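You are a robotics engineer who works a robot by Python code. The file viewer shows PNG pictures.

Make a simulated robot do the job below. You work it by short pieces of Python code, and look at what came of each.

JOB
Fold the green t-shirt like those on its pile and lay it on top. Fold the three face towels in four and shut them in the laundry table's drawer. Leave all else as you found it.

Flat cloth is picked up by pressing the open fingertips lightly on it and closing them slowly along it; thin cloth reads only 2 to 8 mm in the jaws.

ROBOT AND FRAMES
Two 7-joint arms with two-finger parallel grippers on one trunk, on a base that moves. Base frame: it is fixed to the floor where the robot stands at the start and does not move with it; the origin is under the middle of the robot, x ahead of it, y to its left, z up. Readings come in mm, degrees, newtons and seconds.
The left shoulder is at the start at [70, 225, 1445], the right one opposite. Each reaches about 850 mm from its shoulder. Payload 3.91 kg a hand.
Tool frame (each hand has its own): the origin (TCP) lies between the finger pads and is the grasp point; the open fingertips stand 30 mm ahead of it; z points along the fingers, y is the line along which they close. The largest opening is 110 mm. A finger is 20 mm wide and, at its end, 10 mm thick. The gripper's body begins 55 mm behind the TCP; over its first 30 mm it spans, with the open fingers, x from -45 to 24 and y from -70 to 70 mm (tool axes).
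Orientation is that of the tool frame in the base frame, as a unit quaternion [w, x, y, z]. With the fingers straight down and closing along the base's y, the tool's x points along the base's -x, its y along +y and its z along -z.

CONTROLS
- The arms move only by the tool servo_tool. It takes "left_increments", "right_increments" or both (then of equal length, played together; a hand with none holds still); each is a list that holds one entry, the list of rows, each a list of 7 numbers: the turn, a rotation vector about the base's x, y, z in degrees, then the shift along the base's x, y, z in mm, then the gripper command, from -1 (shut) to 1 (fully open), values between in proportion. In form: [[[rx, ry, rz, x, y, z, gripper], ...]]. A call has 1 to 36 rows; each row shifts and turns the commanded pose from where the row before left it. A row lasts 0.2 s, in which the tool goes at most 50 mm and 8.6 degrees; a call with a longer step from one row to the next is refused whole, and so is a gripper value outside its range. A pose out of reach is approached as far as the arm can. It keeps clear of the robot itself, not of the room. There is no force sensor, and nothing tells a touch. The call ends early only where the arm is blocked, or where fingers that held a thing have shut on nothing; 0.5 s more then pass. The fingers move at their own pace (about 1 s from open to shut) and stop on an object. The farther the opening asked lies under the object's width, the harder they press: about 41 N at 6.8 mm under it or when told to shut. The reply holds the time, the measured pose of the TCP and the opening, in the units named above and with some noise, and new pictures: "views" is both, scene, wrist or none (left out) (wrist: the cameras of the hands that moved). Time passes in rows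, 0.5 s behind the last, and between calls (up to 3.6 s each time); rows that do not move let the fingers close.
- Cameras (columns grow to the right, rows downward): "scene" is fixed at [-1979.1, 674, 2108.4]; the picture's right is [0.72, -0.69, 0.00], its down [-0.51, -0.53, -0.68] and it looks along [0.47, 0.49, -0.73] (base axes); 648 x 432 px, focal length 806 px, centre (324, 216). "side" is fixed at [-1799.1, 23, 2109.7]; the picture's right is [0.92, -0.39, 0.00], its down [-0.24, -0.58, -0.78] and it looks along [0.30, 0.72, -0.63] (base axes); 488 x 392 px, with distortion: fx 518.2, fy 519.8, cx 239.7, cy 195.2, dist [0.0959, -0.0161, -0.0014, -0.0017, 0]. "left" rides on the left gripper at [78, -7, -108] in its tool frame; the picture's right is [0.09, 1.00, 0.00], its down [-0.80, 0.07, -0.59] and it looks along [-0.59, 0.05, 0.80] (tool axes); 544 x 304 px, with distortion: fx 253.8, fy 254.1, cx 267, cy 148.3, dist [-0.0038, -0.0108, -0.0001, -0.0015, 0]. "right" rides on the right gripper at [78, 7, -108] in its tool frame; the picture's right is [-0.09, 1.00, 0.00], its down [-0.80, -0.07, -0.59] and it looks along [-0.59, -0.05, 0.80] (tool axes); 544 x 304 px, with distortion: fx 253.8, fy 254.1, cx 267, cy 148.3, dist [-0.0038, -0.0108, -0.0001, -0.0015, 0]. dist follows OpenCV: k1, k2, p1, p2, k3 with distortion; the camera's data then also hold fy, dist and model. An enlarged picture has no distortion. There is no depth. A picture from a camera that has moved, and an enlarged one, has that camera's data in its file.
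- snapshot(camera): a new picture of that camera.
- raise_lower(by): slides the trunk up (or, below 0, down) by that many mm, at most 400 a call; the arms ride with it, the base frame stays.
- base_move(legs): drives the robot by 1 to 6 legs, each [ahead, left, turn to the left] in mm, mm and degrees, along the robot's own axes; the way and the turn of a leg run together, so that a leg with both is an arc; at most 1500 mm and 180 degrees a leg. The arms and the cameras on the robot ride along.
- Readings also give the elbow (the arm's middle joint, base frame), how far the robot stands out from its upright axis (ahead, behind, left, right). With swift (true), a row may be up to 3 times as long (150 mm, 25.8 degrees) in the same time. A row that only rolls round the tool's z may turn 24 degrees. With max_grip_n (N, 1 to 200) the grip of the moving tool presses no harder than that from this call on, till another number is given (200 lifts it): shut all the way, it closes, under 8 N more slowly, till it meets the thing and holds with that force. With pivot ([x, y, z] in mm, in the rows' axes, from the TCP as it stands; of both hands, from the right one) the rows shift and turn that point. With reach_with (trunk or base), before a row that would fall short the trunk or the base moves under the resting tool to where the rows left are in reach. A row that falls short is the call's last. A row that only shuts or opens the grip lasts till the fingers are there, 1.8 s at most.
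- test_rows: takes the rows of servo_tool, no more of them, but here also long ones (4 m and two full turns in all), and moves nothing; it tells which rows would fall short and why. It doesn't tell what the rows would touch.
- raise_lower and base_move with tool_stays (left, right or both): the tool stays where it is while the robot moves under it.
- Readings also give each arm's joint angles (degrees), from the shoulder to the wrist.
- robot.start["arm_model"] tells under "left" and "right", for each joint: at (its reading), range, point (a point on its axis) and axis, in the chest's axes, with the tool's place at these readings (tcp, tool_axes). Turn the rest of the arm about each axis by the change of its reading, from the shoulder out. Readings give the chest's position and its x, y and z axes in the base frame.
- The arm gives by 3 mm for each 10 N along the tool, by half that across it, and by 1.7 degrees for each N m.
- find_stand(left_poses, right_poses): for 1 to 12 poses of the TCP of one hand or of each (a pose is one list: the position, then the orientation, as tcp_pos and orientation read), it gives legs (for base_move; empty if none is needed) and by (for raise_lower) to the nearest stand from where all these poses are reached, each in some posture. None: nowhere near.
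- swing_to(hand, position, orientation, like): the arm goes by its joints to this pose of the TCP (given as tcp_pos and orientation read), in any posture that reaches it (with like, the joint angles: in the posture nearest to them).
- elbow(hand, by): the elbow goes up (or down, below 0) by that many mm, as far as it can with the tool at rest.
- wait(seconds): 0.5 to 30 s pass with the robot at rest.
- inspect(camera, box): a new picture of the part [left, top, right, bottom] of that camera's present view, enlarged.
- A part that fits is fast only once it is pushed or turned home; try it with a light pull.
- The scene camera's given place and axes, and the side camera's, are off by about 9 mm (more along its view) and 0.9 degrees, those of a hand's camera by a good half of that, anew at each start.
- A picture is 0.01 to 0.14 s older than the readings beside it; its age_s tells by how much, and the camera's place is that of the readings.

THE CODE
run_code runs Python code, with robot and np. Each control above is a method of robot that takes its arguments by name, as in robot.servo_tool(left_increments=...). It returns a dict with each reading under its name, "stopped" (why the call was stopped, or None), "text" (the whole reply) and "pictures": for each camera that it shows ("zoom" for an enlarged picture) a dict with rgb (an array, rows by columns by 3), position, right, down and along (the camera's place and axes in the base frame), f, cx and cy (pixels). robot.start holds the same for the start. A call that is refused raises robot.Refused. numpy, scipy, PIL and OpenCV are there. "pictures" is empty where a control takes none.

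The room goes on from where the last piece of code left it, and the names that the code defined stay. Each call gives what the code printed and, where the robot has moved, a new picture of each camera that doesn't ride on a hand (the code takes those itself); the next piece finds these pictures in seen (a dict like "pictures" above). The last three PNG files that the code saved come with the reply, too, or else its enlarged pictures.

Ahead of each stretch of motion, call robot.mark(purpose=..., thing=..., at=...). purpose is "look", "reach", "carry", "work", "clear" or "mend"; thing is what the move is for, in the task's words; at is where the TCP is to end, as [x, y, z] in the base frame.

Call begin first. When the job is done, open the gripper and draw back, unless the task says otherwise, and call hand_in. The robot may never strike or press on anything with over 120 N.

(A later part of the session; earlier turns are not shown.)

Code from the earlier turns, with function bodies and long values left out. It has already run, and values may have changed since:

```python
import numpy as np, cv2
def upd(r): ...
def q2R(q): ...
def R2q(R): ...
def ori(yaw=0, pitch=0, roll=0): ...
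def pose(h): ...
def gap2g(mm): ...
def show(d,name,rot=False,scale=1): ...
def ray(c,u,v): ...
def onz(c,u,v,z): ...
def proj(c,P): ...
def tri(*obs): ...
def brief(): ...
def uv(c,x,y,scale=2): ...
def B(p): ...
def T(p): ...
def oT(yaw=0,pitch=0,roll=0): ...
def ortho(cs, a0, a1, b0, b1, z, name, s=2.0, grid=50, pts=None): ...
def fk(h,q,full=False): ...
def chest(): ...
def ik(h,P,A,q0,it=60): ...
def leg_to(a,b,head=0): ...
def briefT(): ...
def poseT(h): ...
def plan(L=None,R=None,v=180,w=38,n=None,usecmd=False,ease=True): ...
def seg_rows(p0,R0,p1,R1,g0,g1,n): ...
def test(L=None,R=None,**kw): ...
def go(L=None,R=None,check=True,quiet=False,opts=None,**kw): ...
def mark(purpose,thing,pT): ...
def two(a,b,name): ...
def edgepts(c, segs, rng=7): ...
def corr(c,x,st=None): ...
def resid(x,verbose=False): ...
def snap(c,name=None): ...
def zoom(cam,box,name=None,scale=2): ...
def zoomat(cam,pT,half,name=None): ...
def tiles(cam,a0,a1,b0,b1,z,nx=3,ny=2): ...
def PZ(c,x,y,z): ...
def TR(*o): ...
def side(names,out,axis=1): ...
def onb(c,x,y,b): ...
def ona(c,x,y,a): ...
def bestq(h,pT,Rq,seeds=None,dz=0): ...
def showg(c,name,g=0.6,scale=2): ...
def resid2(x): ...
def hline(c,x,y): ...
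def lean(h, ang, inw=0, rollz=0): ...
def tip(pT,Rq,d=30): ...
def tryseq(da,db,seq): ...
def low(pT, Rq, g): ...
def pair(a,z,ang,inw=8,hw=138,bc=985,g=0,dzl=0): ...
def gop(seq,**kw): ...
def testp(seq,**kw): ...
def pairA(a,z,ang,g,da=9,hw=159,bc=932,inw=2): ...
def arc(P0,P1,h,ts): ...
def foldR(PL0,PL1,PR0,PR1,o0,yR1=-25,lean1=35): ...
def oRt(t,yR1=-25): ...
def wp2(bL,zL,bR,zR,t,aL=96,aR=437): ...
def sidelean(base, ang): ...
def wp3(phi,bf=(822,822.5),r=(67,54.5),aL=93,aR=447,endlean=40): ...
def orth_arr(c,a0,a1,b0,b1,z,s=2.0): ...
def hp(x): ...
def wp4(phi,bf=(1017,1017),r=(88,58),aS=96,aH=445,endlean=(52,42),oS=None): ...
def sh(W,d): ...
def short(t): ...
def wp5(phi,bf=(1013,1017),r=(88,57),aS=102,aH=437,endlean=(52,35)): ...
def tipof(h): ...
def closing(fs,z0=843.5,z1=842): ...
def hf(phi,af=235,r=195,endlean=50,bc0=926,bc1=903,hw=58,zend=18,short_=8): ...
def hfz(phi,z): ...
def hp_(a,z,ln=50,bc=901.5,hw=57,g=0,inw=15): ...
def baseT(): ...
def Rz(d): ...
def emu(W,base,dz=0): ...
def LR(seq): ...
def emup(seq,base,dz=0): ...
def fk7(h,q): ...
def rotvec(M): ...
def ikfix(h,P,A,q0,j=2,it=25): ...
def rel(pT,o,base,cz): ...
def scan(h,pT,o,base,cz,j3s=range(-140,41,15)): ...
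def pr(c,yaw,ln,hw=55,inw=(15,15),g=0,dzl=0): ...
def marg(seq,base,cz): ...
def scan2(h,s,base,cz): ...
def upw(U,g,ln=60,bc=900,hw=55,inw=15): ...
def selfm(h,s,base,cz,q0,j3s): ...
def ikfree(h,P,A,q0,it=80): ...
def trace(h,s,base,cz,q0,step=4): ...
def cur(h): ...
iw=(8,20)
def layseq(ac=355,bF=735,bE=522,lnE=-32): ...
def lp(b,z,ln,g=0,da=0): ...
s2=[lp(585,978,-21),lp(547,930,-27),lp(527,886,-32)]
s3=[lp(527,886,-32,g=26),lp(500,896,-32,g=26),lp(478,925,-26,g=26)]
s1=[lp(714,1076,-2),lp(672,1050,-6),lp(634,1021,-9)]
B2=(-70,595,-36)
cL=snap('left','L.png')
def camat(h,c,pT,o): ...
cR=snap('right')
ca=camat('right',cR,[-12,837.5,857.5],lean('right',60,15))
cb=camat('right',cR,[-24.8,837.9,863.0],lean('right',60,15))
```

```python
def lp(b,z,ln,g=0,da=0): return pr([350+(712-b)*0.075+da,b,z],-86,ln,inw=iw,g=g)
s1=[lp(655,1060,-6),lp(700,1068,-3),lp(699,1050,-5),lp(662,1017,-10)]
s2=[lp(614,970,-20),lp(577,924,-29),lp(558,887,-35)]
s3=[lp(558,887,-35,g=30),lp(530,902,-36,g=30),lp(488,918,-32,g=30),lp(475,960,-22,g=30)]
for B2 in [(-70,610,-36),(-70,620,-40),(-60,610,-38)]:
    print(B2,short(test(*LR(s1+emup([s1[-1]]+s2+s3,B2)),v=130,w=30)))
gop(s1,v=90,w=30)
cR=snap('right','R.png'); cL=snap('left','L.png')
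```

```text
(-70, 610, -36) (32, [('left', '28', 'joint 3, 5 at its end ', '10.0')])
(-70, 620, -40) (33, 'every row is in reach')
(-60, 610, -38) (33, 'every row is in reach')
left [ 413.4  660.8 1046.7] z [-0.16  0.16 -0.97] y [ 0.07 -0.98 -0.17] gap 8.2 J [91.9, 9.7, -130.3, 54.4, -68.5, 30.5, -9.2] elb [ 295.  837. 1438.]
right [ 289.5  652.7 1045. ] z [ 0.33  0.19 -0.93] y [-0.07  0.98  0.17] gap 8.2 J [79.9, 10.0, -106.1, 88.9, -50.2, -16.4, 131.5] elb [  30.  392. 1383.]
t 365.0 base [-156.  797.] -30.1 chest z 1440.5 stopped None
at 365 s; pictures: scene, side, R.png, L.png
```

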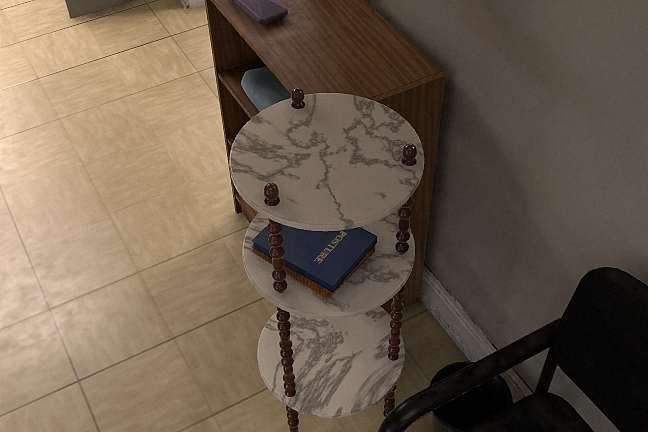

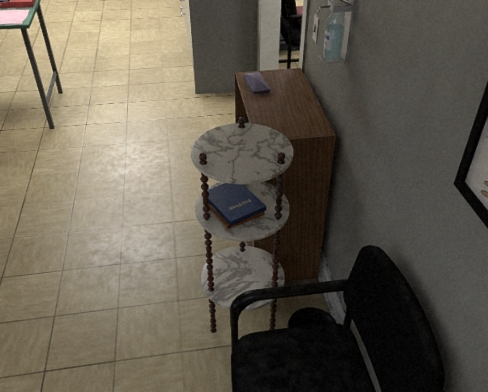

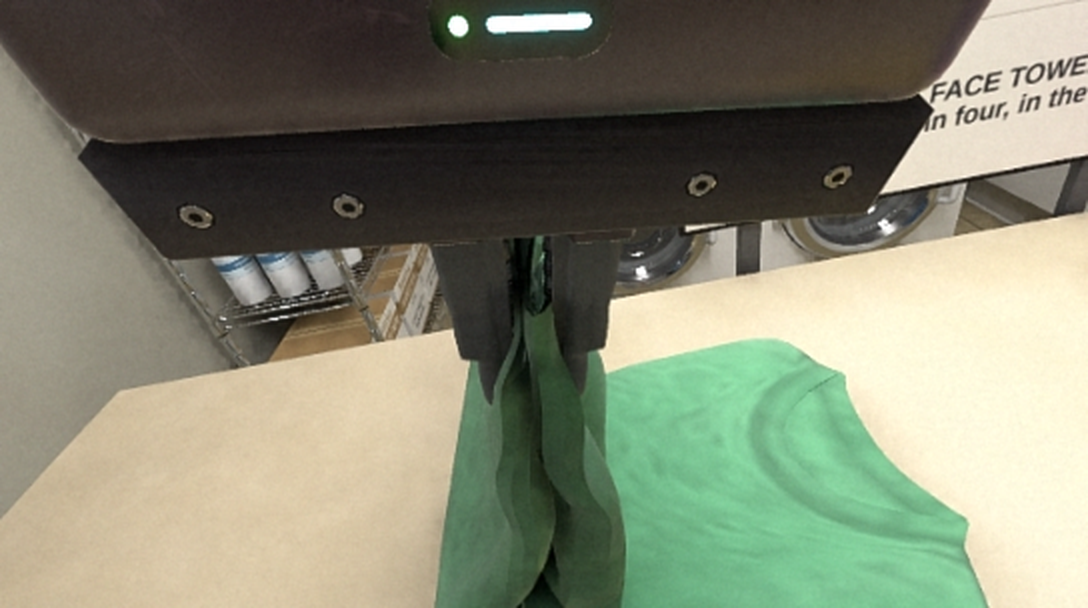

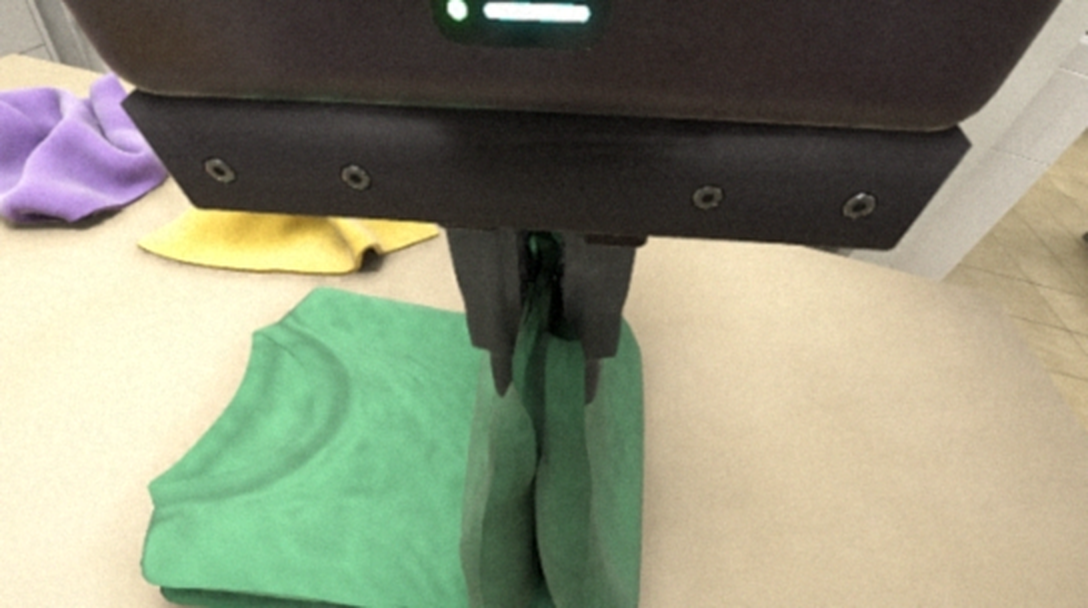

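```python
print(PZ(cL,642,450,885),PZ(cR,445,520,885))
B2=(-65,615,-39)
upd(robot.base_move(legs=[leg_to(*B2)],tool_stays='both')); briefT(); print(tipof('left'),tipof('right'))
print(short(testp(s2+s3,v=90,w=30)))
```

```text
[344.1 738.6 885. ] [343.9 738.8 885. ]
left [ 413.   663.9 1046.5] z [-0.16  0.16 -0.97] y [ 0.06 -0.98 -0.18] gap 8.2 J [102.2, 55.3, -133.1, 106.2, -66.6, 6.1, -0.5] elb [ 408.  856. 1466.]
right [ 289.6  654.9 1044.8] z [ 0.33  0.18 -0.93] y [-0.06  0.98  0.17] gap 8.2 J [73.9, -15.6, -106.9, 88.7, -57.3, -28.1, 147.6] elb [ 118.  335. 1357.]
t 369.4 base [-72. 641.] -37.9 chest z 1440.8 stopped None
[ 408.17119826  668.77491517 1017.29483547] [ 299.50838204  660.3779694  1017.03356159]
(21, [('left', '12, 14, 15', 'joint 3, 5 at its end ', '6.0')])
at 370 s; pictures: scene, side
```

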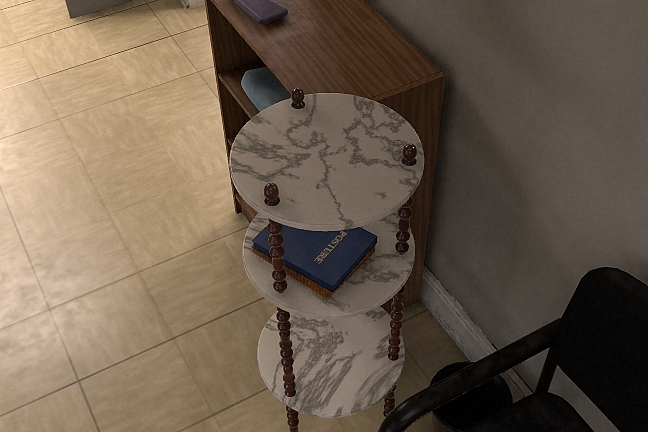

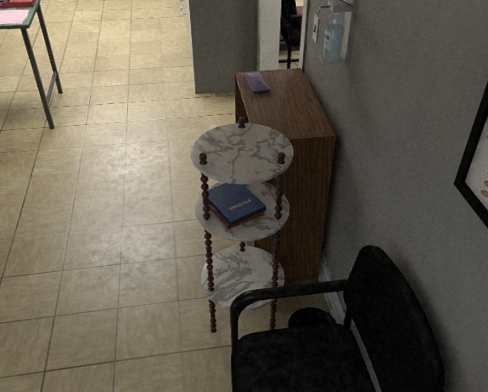

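```python
s2=[lp(610,970,-19),lp(572,924,-28),lp(552,887,-33)]
for l1,l2,l3 in [(-31,-24,-14),(-29,-21,-12),(-27,-18,-10)]:
    s3=[lp(552,887,-33,g=30),lp(526,902,l1,g=30),lp(484,918,l2,g=30),lp(474,960,l3,g=30)]
    t=short(testp(s2+s3,v=90,w=30)); print(l1,t)
    if isinstance(t[1],str): break
gop(s2,v=90,w=30)
cR=snap('right','R.png'); cL=snap('left','L.png')
```

```text
-31 (21, [('left', '14', 'joint 3 at its end (1 ', '16.0')])
-29 (21, 'every row is in reach')
left [420.2 539.8 916.4] z [-0.16  0.54 -0.83] y [ 0.07 -0.83 -0.55] gap 8.5 J [63.3, -7.5, -146.7, 17.6, -81.9, 37.7, -15.5] elb [ 291.  581. 1293.]
right [295.7 532.7 915.5] z [ 0.31  0.54 -0.78] y [-0.06  0.83  0.55] gap 8.5 J [59.0, 9.2, -112.7, 75.2, -23.7, 0.6, 112.8] elb [  23.  244. 1280.]
t 374.9 base [-72. 641.] -37.9 chest z 1440.7 stopped None
at 375 s; pictures: scene, side, R.png, L.png
```

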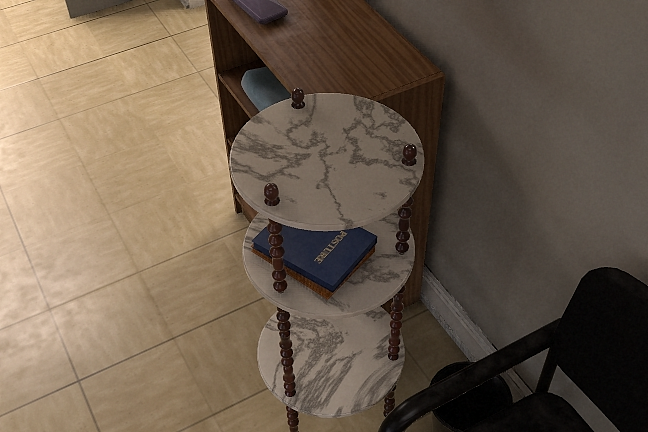

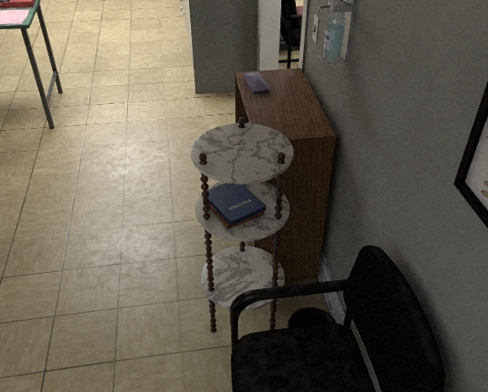

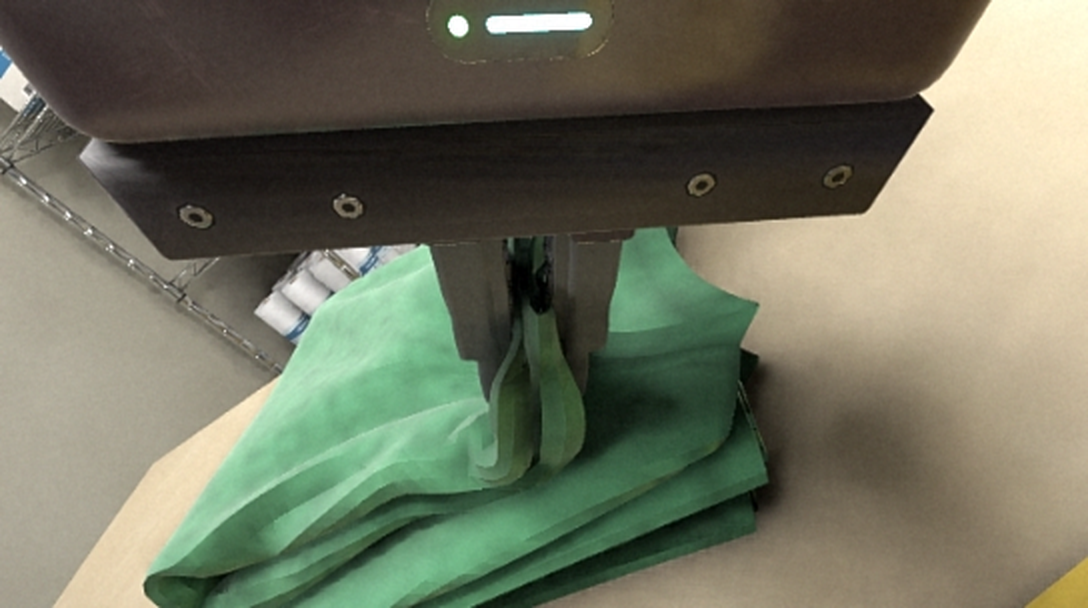

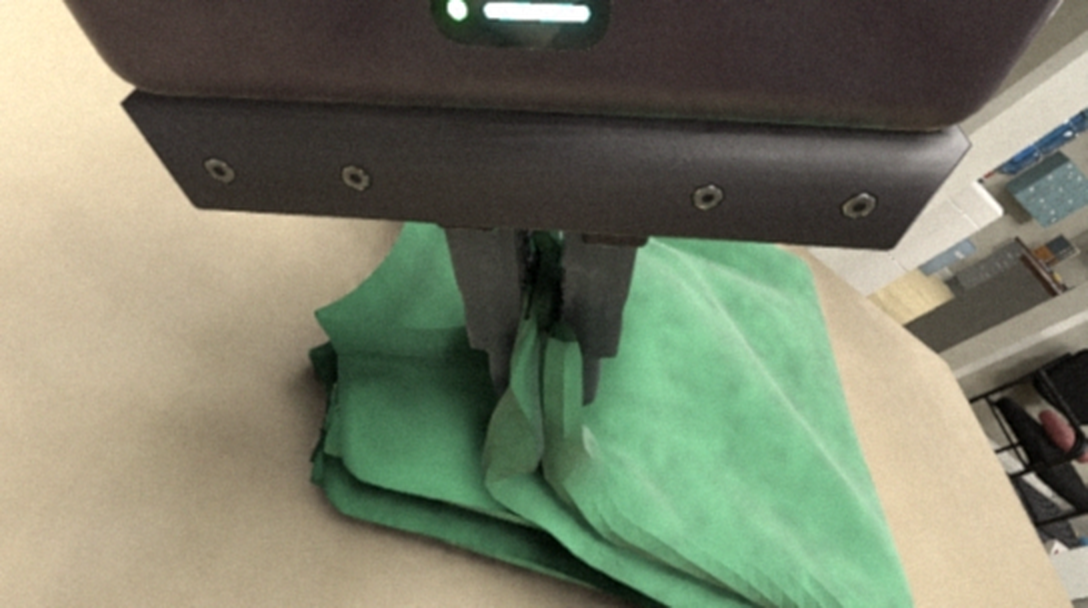

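```python
s3=[lp(552,890,-32,g=30),lp(526,904,-29,g=30),lp(484,920,-21,g=30),lp(474,975,-10,g=30)]
mark('clear','green t-shirt',s3[-1][1][0])
print(short(testp(s3,v=90,w=30)))
gop(s3[:1],n=[3],quiet=True)
gop(s3[1:],v=90,w=30)
cR=snap('right','R.png'); cL=snap('left','L.png')
```

```text
(10, 'every row is in reach')
left [ 429.5  475.9 1000.9] z [-0.14  0.16 -0.98] y [ 0.07 -0.98 -0.17] gap 30.0 J [85.5, 21.4, -120.3, 69.2, -67.8, 14.7, 1.5] elb [ 400.  678. 1409.]
right [304.6 465.6 997.6] z [ 0.33  0.18 -0.93] y [-0.06  0.98  0.17] gap 30.5 J [75.9, 10.8, -112.1, 92.2, -43.3, -19.2, 124.4] elb [  46.  216. 1361.]
t 379.4 base [-72. 641.] -37.9 chest z 1440.8 stopped None
at 379 s; pictures: scene, side, R.png, L.png
```

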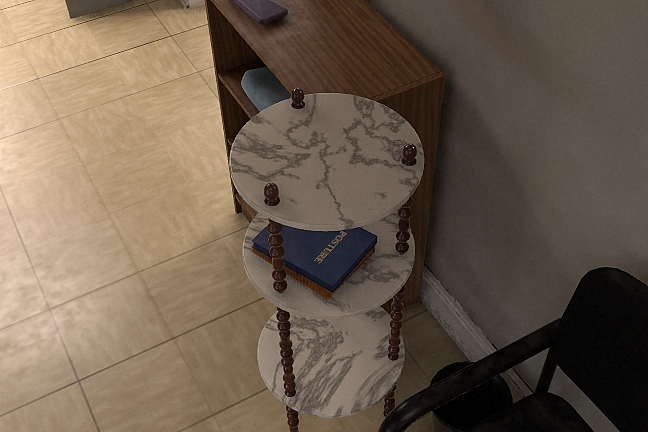

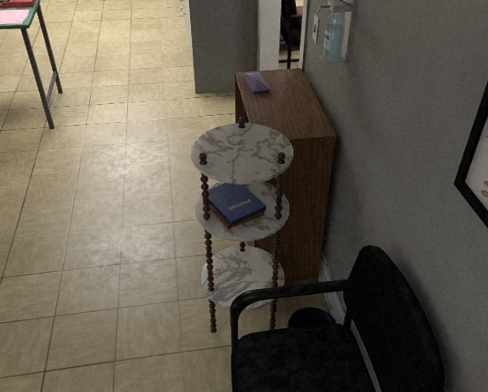

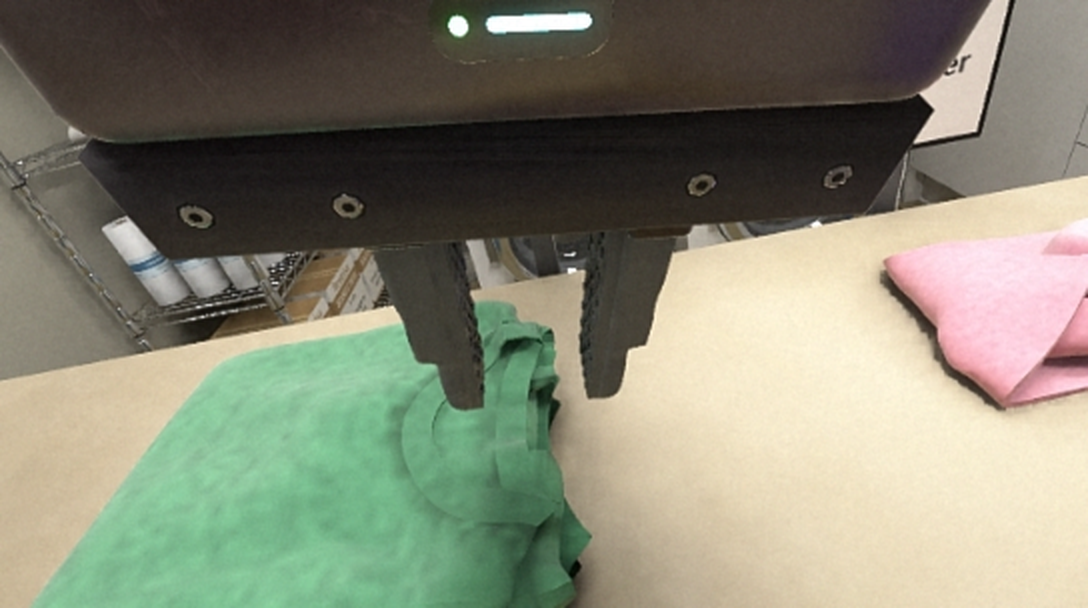

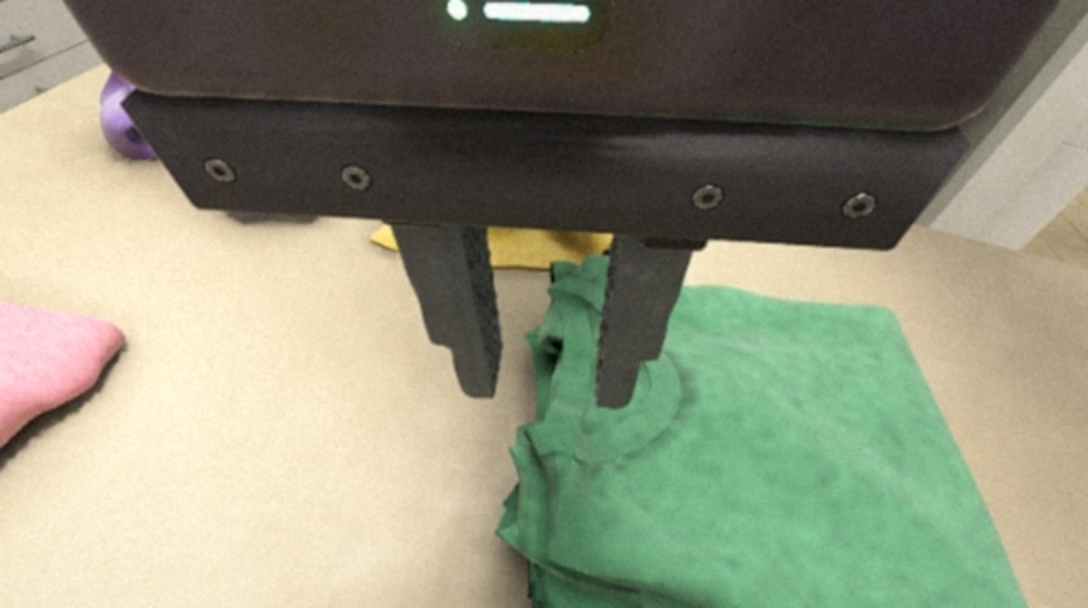

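```python
c1=zoomat('right',[370,560,890],95,'z1.png'); c2=zoomat('left',[350,560,890],95,'z2.png')
ortho([cR],220,500,440,780,893,'oa.png',s=2.0,grid=50); ortho([cL],220,500,440,780,893,'ob.png',s=2.0,grid=50); side(['oa.png','ob.png'],'o1.png')
c1=zoomat('right',[370,560,890],95,'z1.png'); c2=zoomat('left',[350,560,890],95,'z2.png')
```

```text
at 379 s; pictures: o1.png, z1.png, z2.png
```

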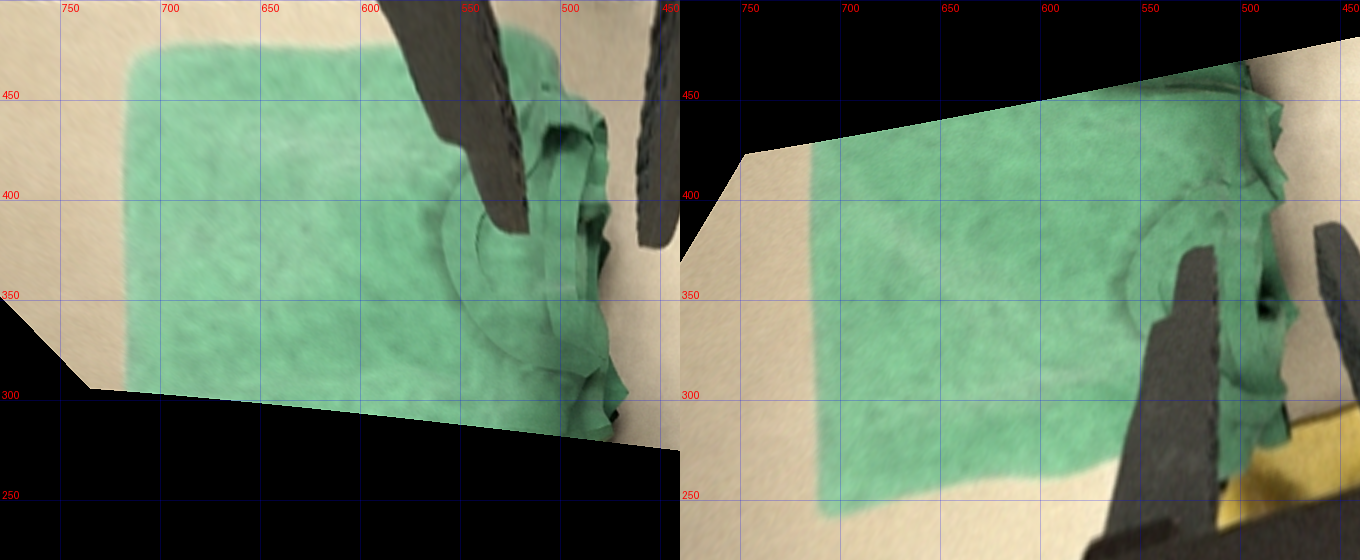

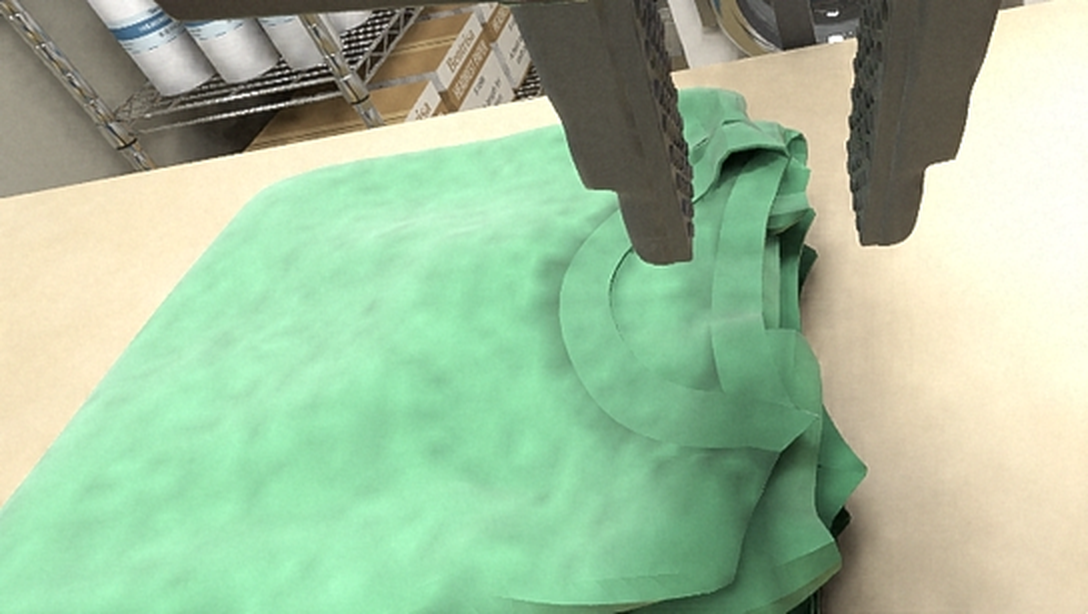

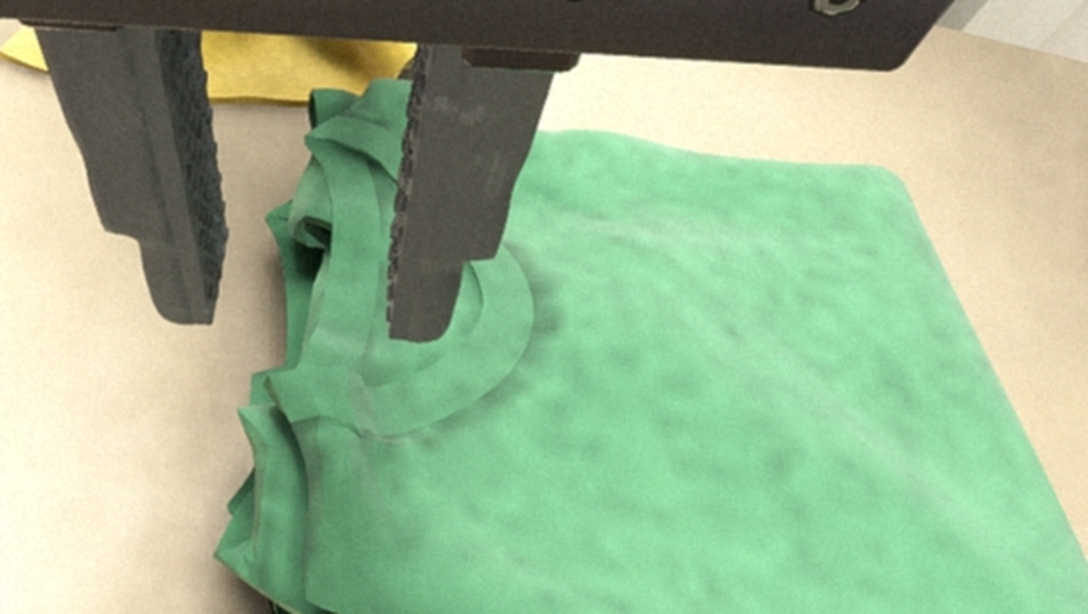

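```python
print(TR((c1,820,412),(c2,305,137)),TR((c1,788,153),(c2,265,378)),TR((c1,560,300),(c2,533,310)),TR((c1,765,328),(c2,330,250)), TR((c1,868,473),(c2,265,217)))
# height map by correlation
def hmap(cA,cB,pts,zs=np.arange(860,930,2.),half=16):
    out=[]
    from scipy.ndimage import map_coordinates as mc, gaussian_filter as gf
    gA=cA['rgb'].astype(float).mean(2); gB=cB['rgb'].astype(float).mean(2)
    for a_,b_ in pts:
        aa,bb=np.meshgrid(np.arange(-half,half+1)+a_,np.arange(-half,half+1)+b_); sc=[]
        for z in zs:
            P=np.array([B([x,y,z]) for x,y in [(a_,b_),(a_+1,b_),(a_,b_+1)]]); G=P[0]+(aa-a_)[...,None]*(P[1]-P[0])+(bb-b_)[...,None]*(P[2]-P[0]); v=[]
            for c,g in [(cA,gA),(cB,gB)]:
                d=G-np.array(c['position']); x=d@np.array(c['right']); y=d@np.array(c['down']); w=d@np.array(c['along'])
                im=mc(g,[c['cy']+c['f']*y/w,c['cx']+c['f']*x/w],order=1,mode='nearest'); im=gf(im,1)-gf(im,5); v.append(im/ (np.linalg.norm(im)+1e-9))
            sc.append((v[0]*v[1]).sum())
        out.append((a_,b_,zs[int(np.argmax(sc))],round(max(sc),2)))
    return out
print(hmap(c1,c2,[(a_,b_) for a_ in [320,365,410] for b_ in [570,610,650]]))
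```

```text
(array([314.2, 475.5, 902.3]), [0.6, 0.6]) (array([408.9, 480.2, 909.3]), [0.1, 0.1]) (array([364. , 551.7, 904.2]), [0.2, 0.2]) (array([350.7, 491.4, 893. ]), [0.3, 0.3]) (array([319.6, 468.8, 864.8]), [0.4, 0.4])
[(320, 570, np.float64(904.0), np.float64(0.47)), (320, 610, np.float64(912.0), np.float64(0.32)), (320, 650, np.float64(912.0), np.float64(0.54)), (365, 570, np.float64(910.0), np.float64(0.72)), (365, 610, np.float64(914.0), np.float64(0.48)), (365, 650, np.float64(910.0), np.float64(0.64)), (410, 570, np.float64(870.0), np.float64(0.24)), (410, 610, np.float64(894.0), np.float64(0.49)), (410, 650, np.float64(884.0), np.float64(0.3))]
at 379 s; pictures: none, as the robot has not moved
```

```python
c3=zoomat('right',[360,660,900],70,'z1.png'); c4=zoomat('left',[360,660,900],70,'z2.png')
for r_ in [hmap(c3,c4,[(a_,b_) for a_ in [310,335,360,385,410]],zs=np.arange(876,926,1.5),half=14) for b_ in [590,615,640,665,690]]:
    print([(p[0],p[1],float(p[2]),float(p[3])) for p in r_])
```

```text
[(310, 590, 904.5, 0.47), (335, 590, 913.5, 0.46), (360, 590, 916.5, 0.59), (385, 590, 901.5, 0.29), (410, 590, 919.5, 0.31)]
[(310, 615, 922.5, 0.29), (335, 615, 912.0, 0.56), (360, 615, 913.5, 0.4), (385, 615, 904.5, 0.38), (410, 615, 894.0, 0.59)]
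[(310, 640, 912.0, 0.68), (335, 640, 912.0, 0.69), (360, 640, 910.5, 0.55), (385, 640, 883.5, 0.38), (410, 640, 894.0, 0.35)]
[(310, 665, 913.5, 0.8), (335, 665, 913.5, 0.79), (360, 665, 909.0, 0.53), (385, 665, 909.0, 0.74), (410, 665, 912.0, 0.51)]
[(310, 690, 910.5, 0.84), (335, 690, 907.5, 0.82), (360, 690, 906.0, 0.77), (385, 690, 907.5, 0.85), (410, 690, 904.5, 0.9)]
at 379 s; pictures: z1.png, z2.png
```

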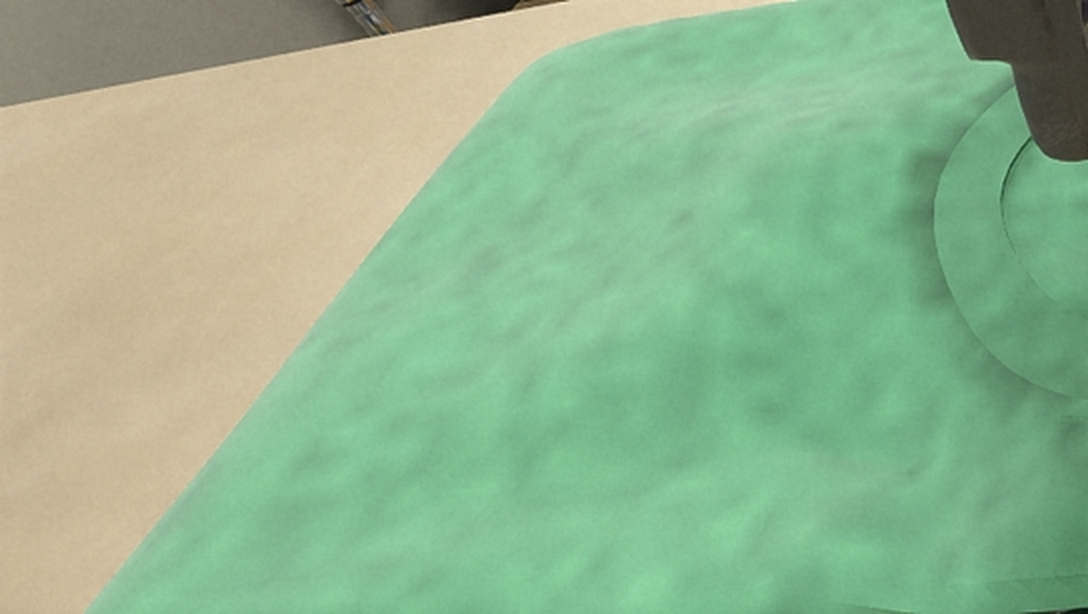

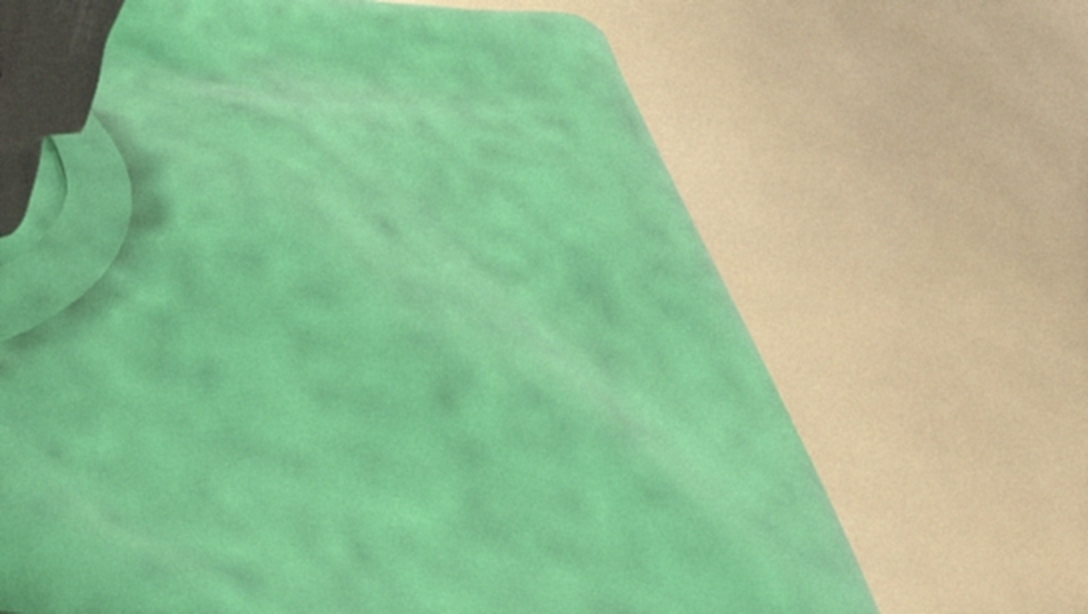

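```python
def relT(x,y,z,base=None):
    a0,b0,h0=base or baseT(); return Rz(h0).apply([x,y,0])+[a0,b0,z]
h0=baseT()[2]
Lw=[(relT(470,215,1150),oT(-90+h0,0),90)]; Rw=[(relT(430,-190,1150),oT(90+h0,0),90)]
print(Lw[0][0],Rw[0][0],short(test(Lw,Rw)))
mark('reach','face towels',[245,340,880])
go(Lw,Rw,v=200)
cR1=snap('right','R.png'); cL1=snap('left','L.png')
```

```text
[ 430.41732713  521.89684247 1150.        ] [ 149.8317311   227.11434078 1150.        ] (9, 'every row is in reach')
left [ 429.5  521.3 1150. ] z [-0.  0. -1.] y [ 0.79 -0.62 -0.  ] gap 90.0 J [106.6, 44.6, -116.7, 104.3, -72.6, 7.7, 57.9] elb [ 413.  800. 1497.]
right [ 148.5  227.3 1150.8] z [ 0.  0. -1.] y [-0.79  0.61  0.  ] gap 90.0 J [113.1, 43.7, -123.5, 114.8, -67.5, 7.9, 67.7] elb [-107.  137. 1521.]
t 382.3 base [-72. 641.] -37.9 chest z 1441.0 stopped None
at 382 s; pictures: scene, side, R.png, L.png
```

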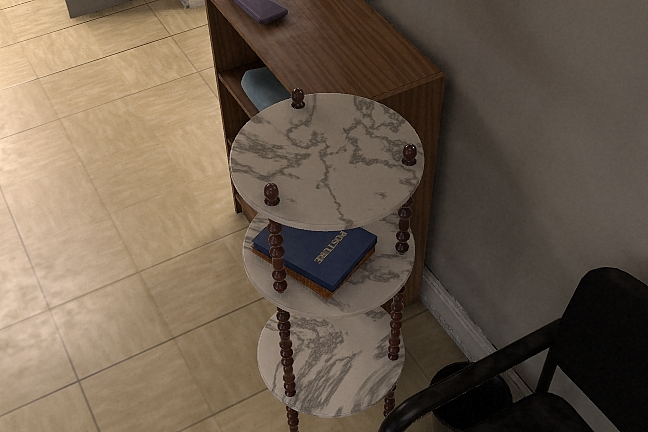

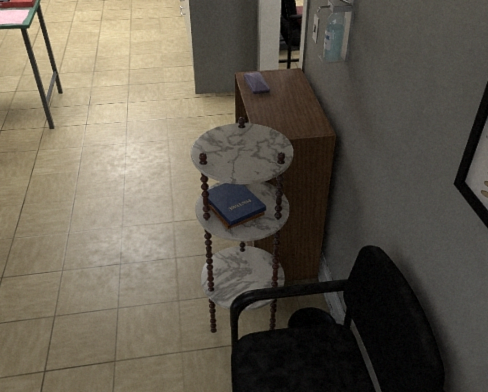

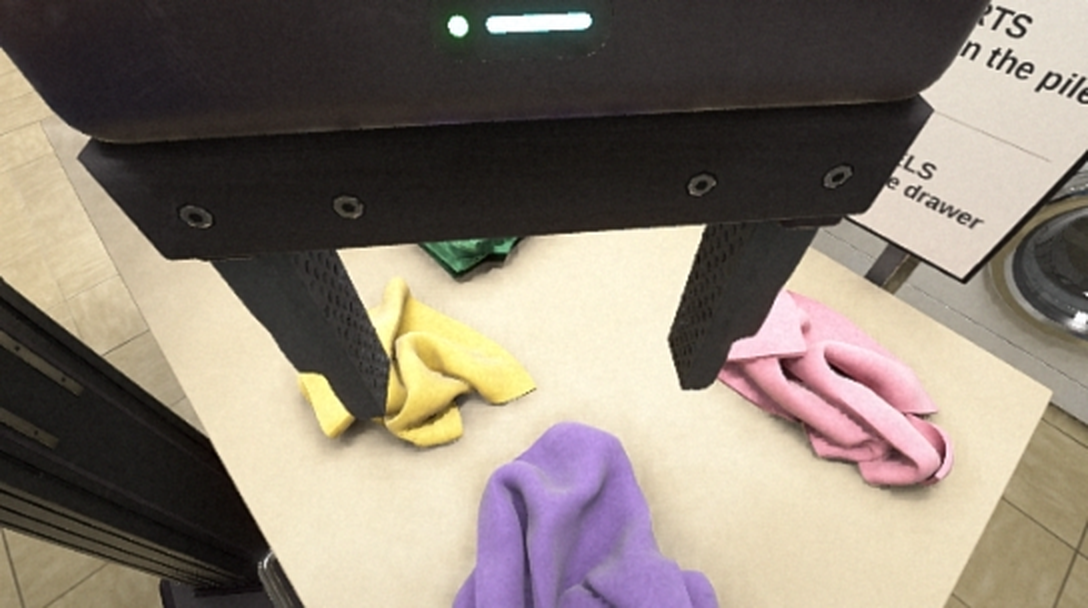

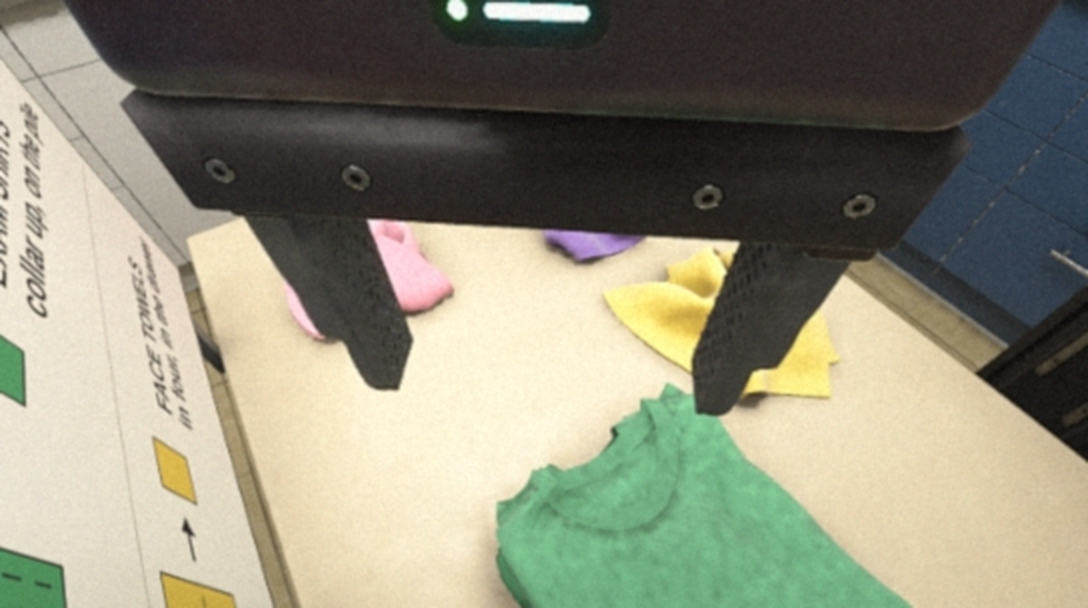

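```python
zy1=zoomat('right',[160,430,855],70,'z1.png'); zp1=zoomat('right',[440,160,860],75,'z2.png'); zy2=zoomat('left',[170,450,850],70,'z3.png')
zv1=zoom('right',[420,400,780,608],'/tmp/zv1.png')
```

```text
at 382 s; pictures: z2.png, z3.png, zv1.png
```

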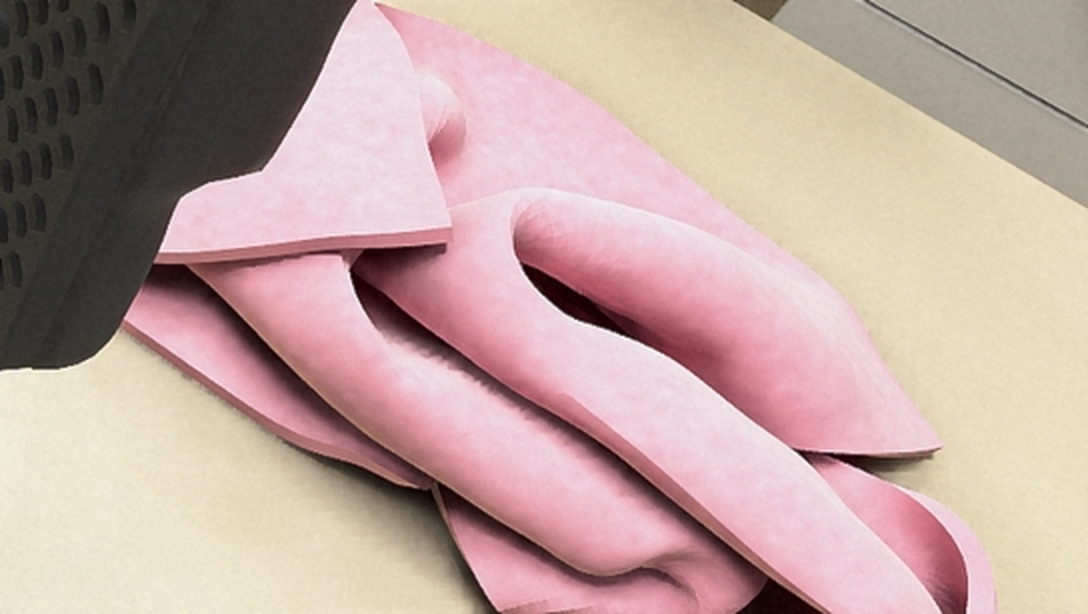

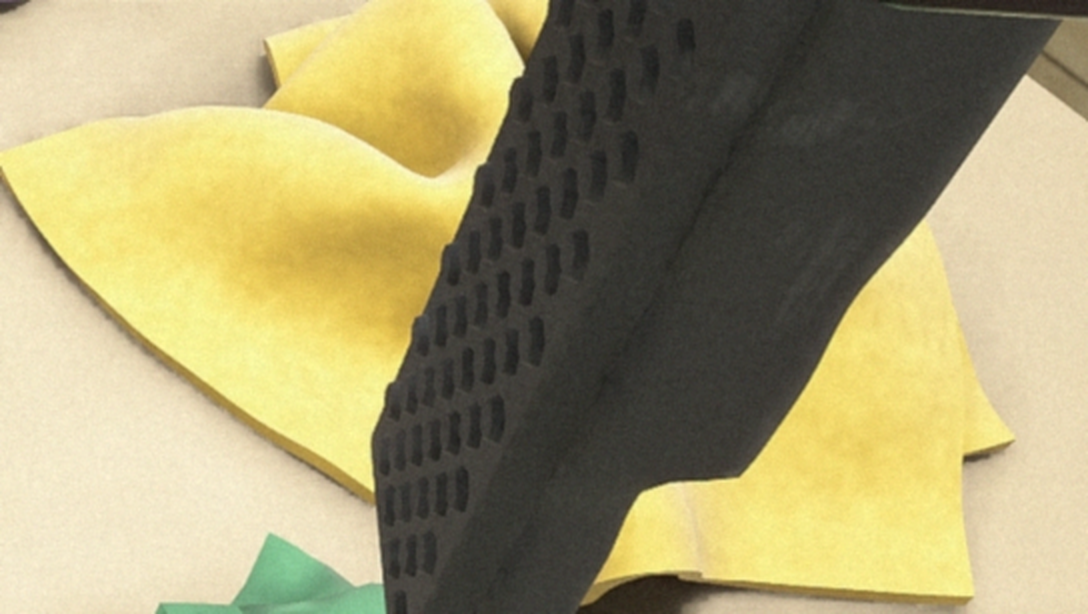

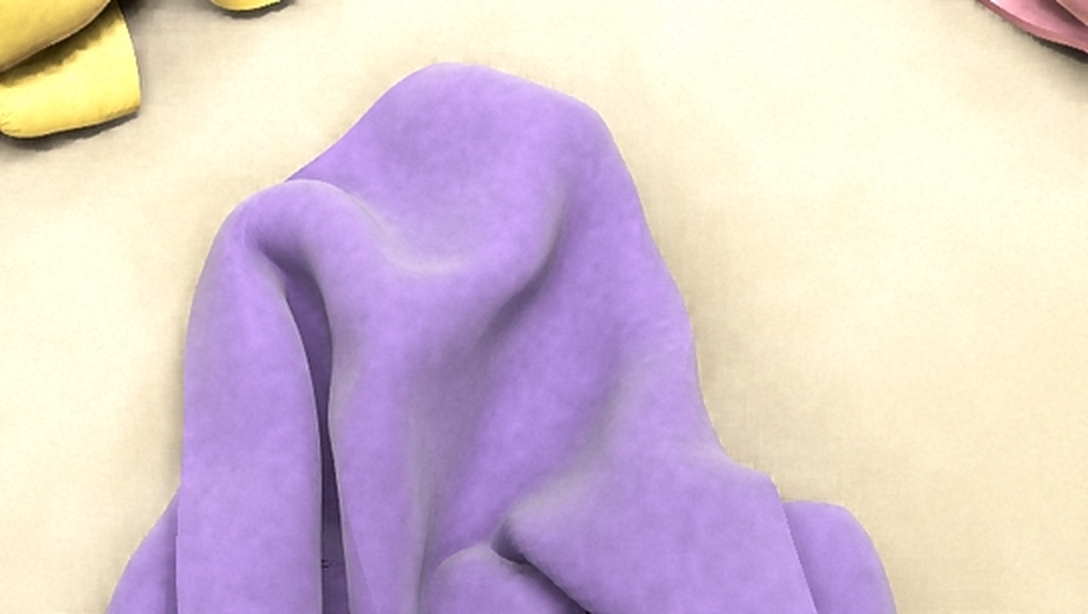

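```python
upd(robot.base_move(legs=[leg_to(-290,450,0)])); briefT()
cR2=snap('right','R.png'); cL2=snap('left','L.png')
zy3=zoomat('right',[165,445,850],72,'z1.png'); zy4=zoomat('left',[165,445,850],72,'z2.png')
```

```text
left [ 178.   661.6 1150.7] z [ 0.  0. -1.] y [ 1. -0.  0.] gap 90.0 J [106.7, 44.6, -116.7, 104.4, -72.6, 7.7, 57.9] elb [  -6.  872. 1498.]
right [ 137.3  257.  1150.8] z [-0.    0.01 -1.  ] y [-1.   -0.01  0.  ] gap 90.0 J [113.1, 43.7, -123.5, 114.8, -67.5, 7.9, 67.7] elb [  -9.   29. 1521.]
t 385.0 base [-291.  447.] 0.5 chest z 1441.0 stopped None
at 385 s; pictures: scene, side, L.png, z1.png, z2.png
```

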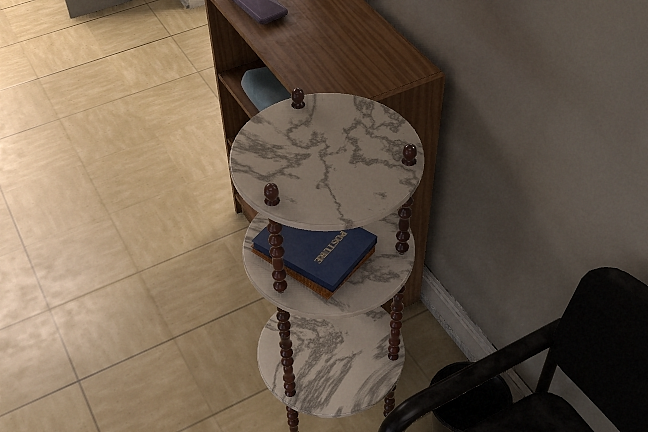

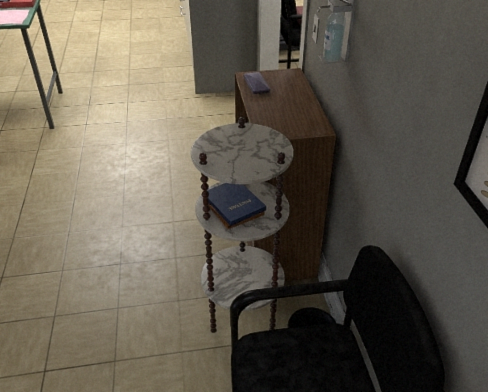

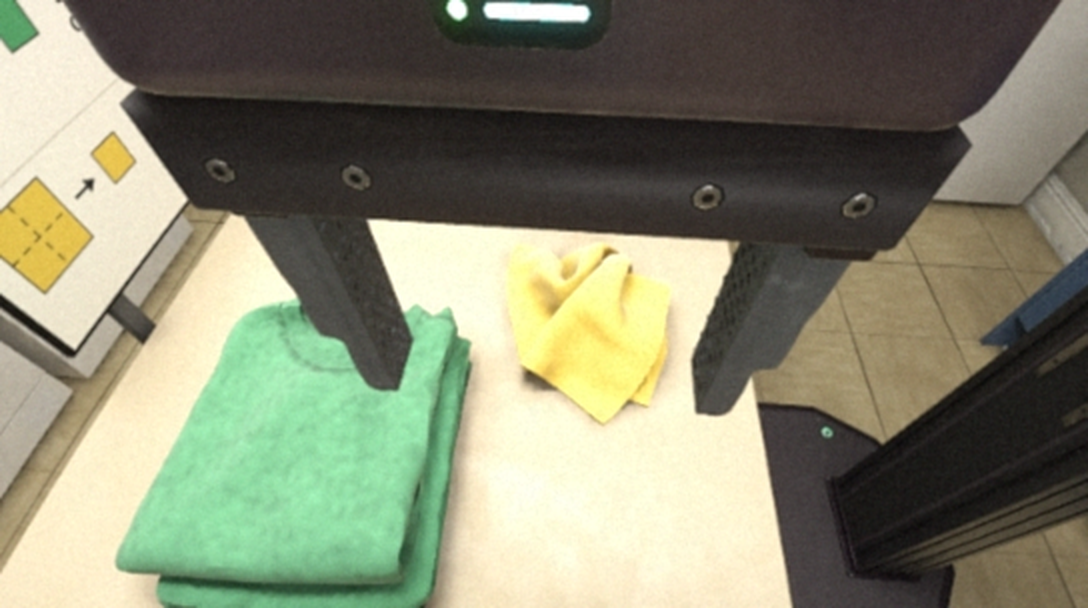

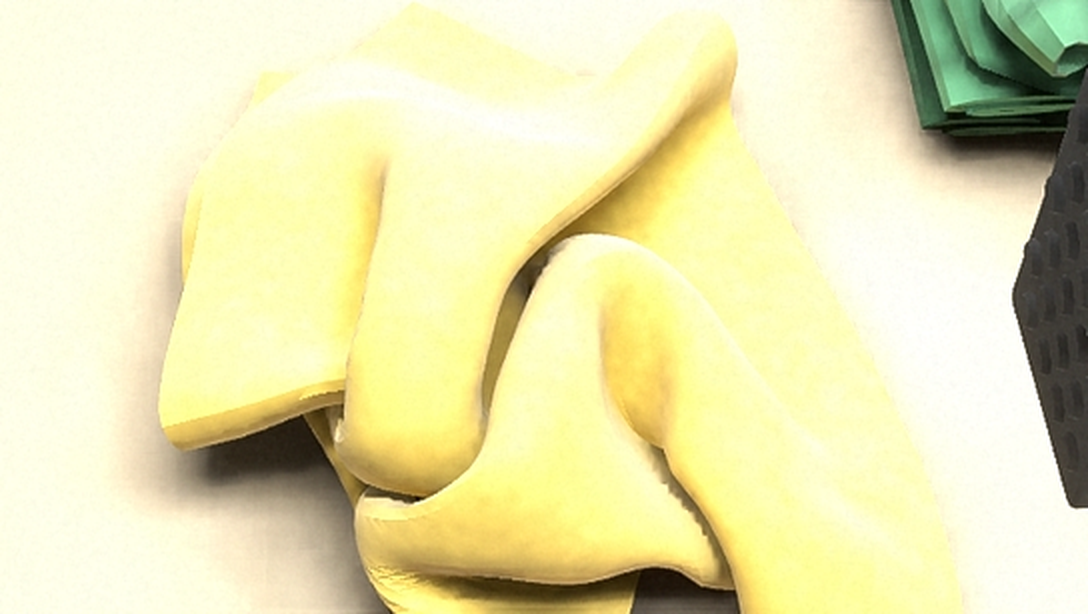

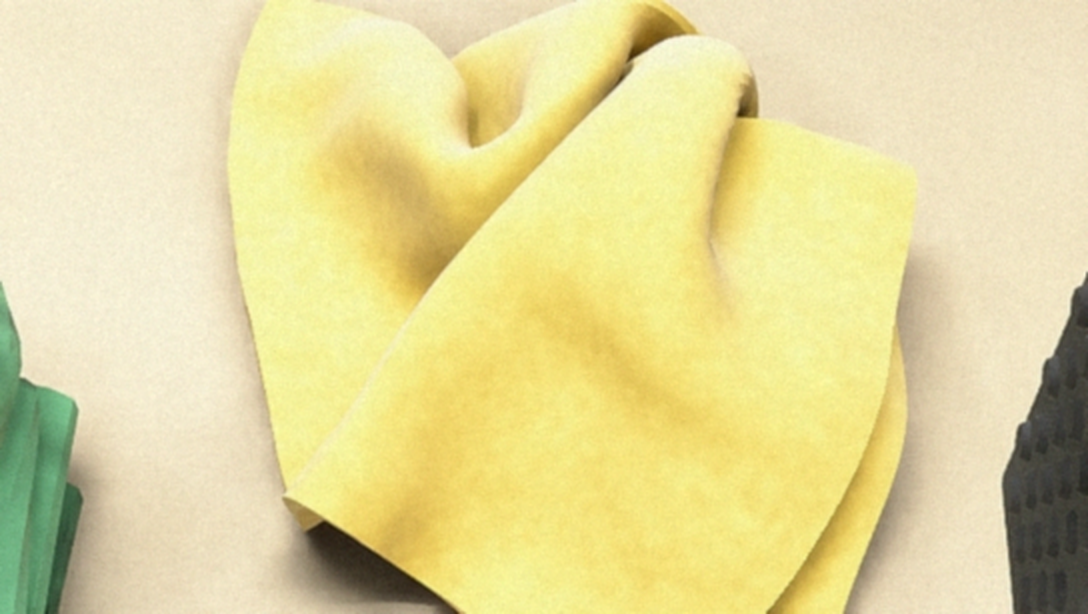

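```python
za=zoomat('left',[140,530,845],45,'z1.png'); zb=zoomat('right',[230,350,845],45,'z2.png')
ortho([cL2],20,300,300,600,845,'oa.png',s=2.2,grid=50); ortho([cR2],20,300,300,600,845,'ob.png',s=2.2,grid=50); side(['oa.png','ob.png'],'o1.png')
show(za['rgb'],'z1.png',True,2); show(zb['rgb'],'z2.png',True,2)
```

```text
at 385 s; pictures: o1.png, z1.png, z2.png
```

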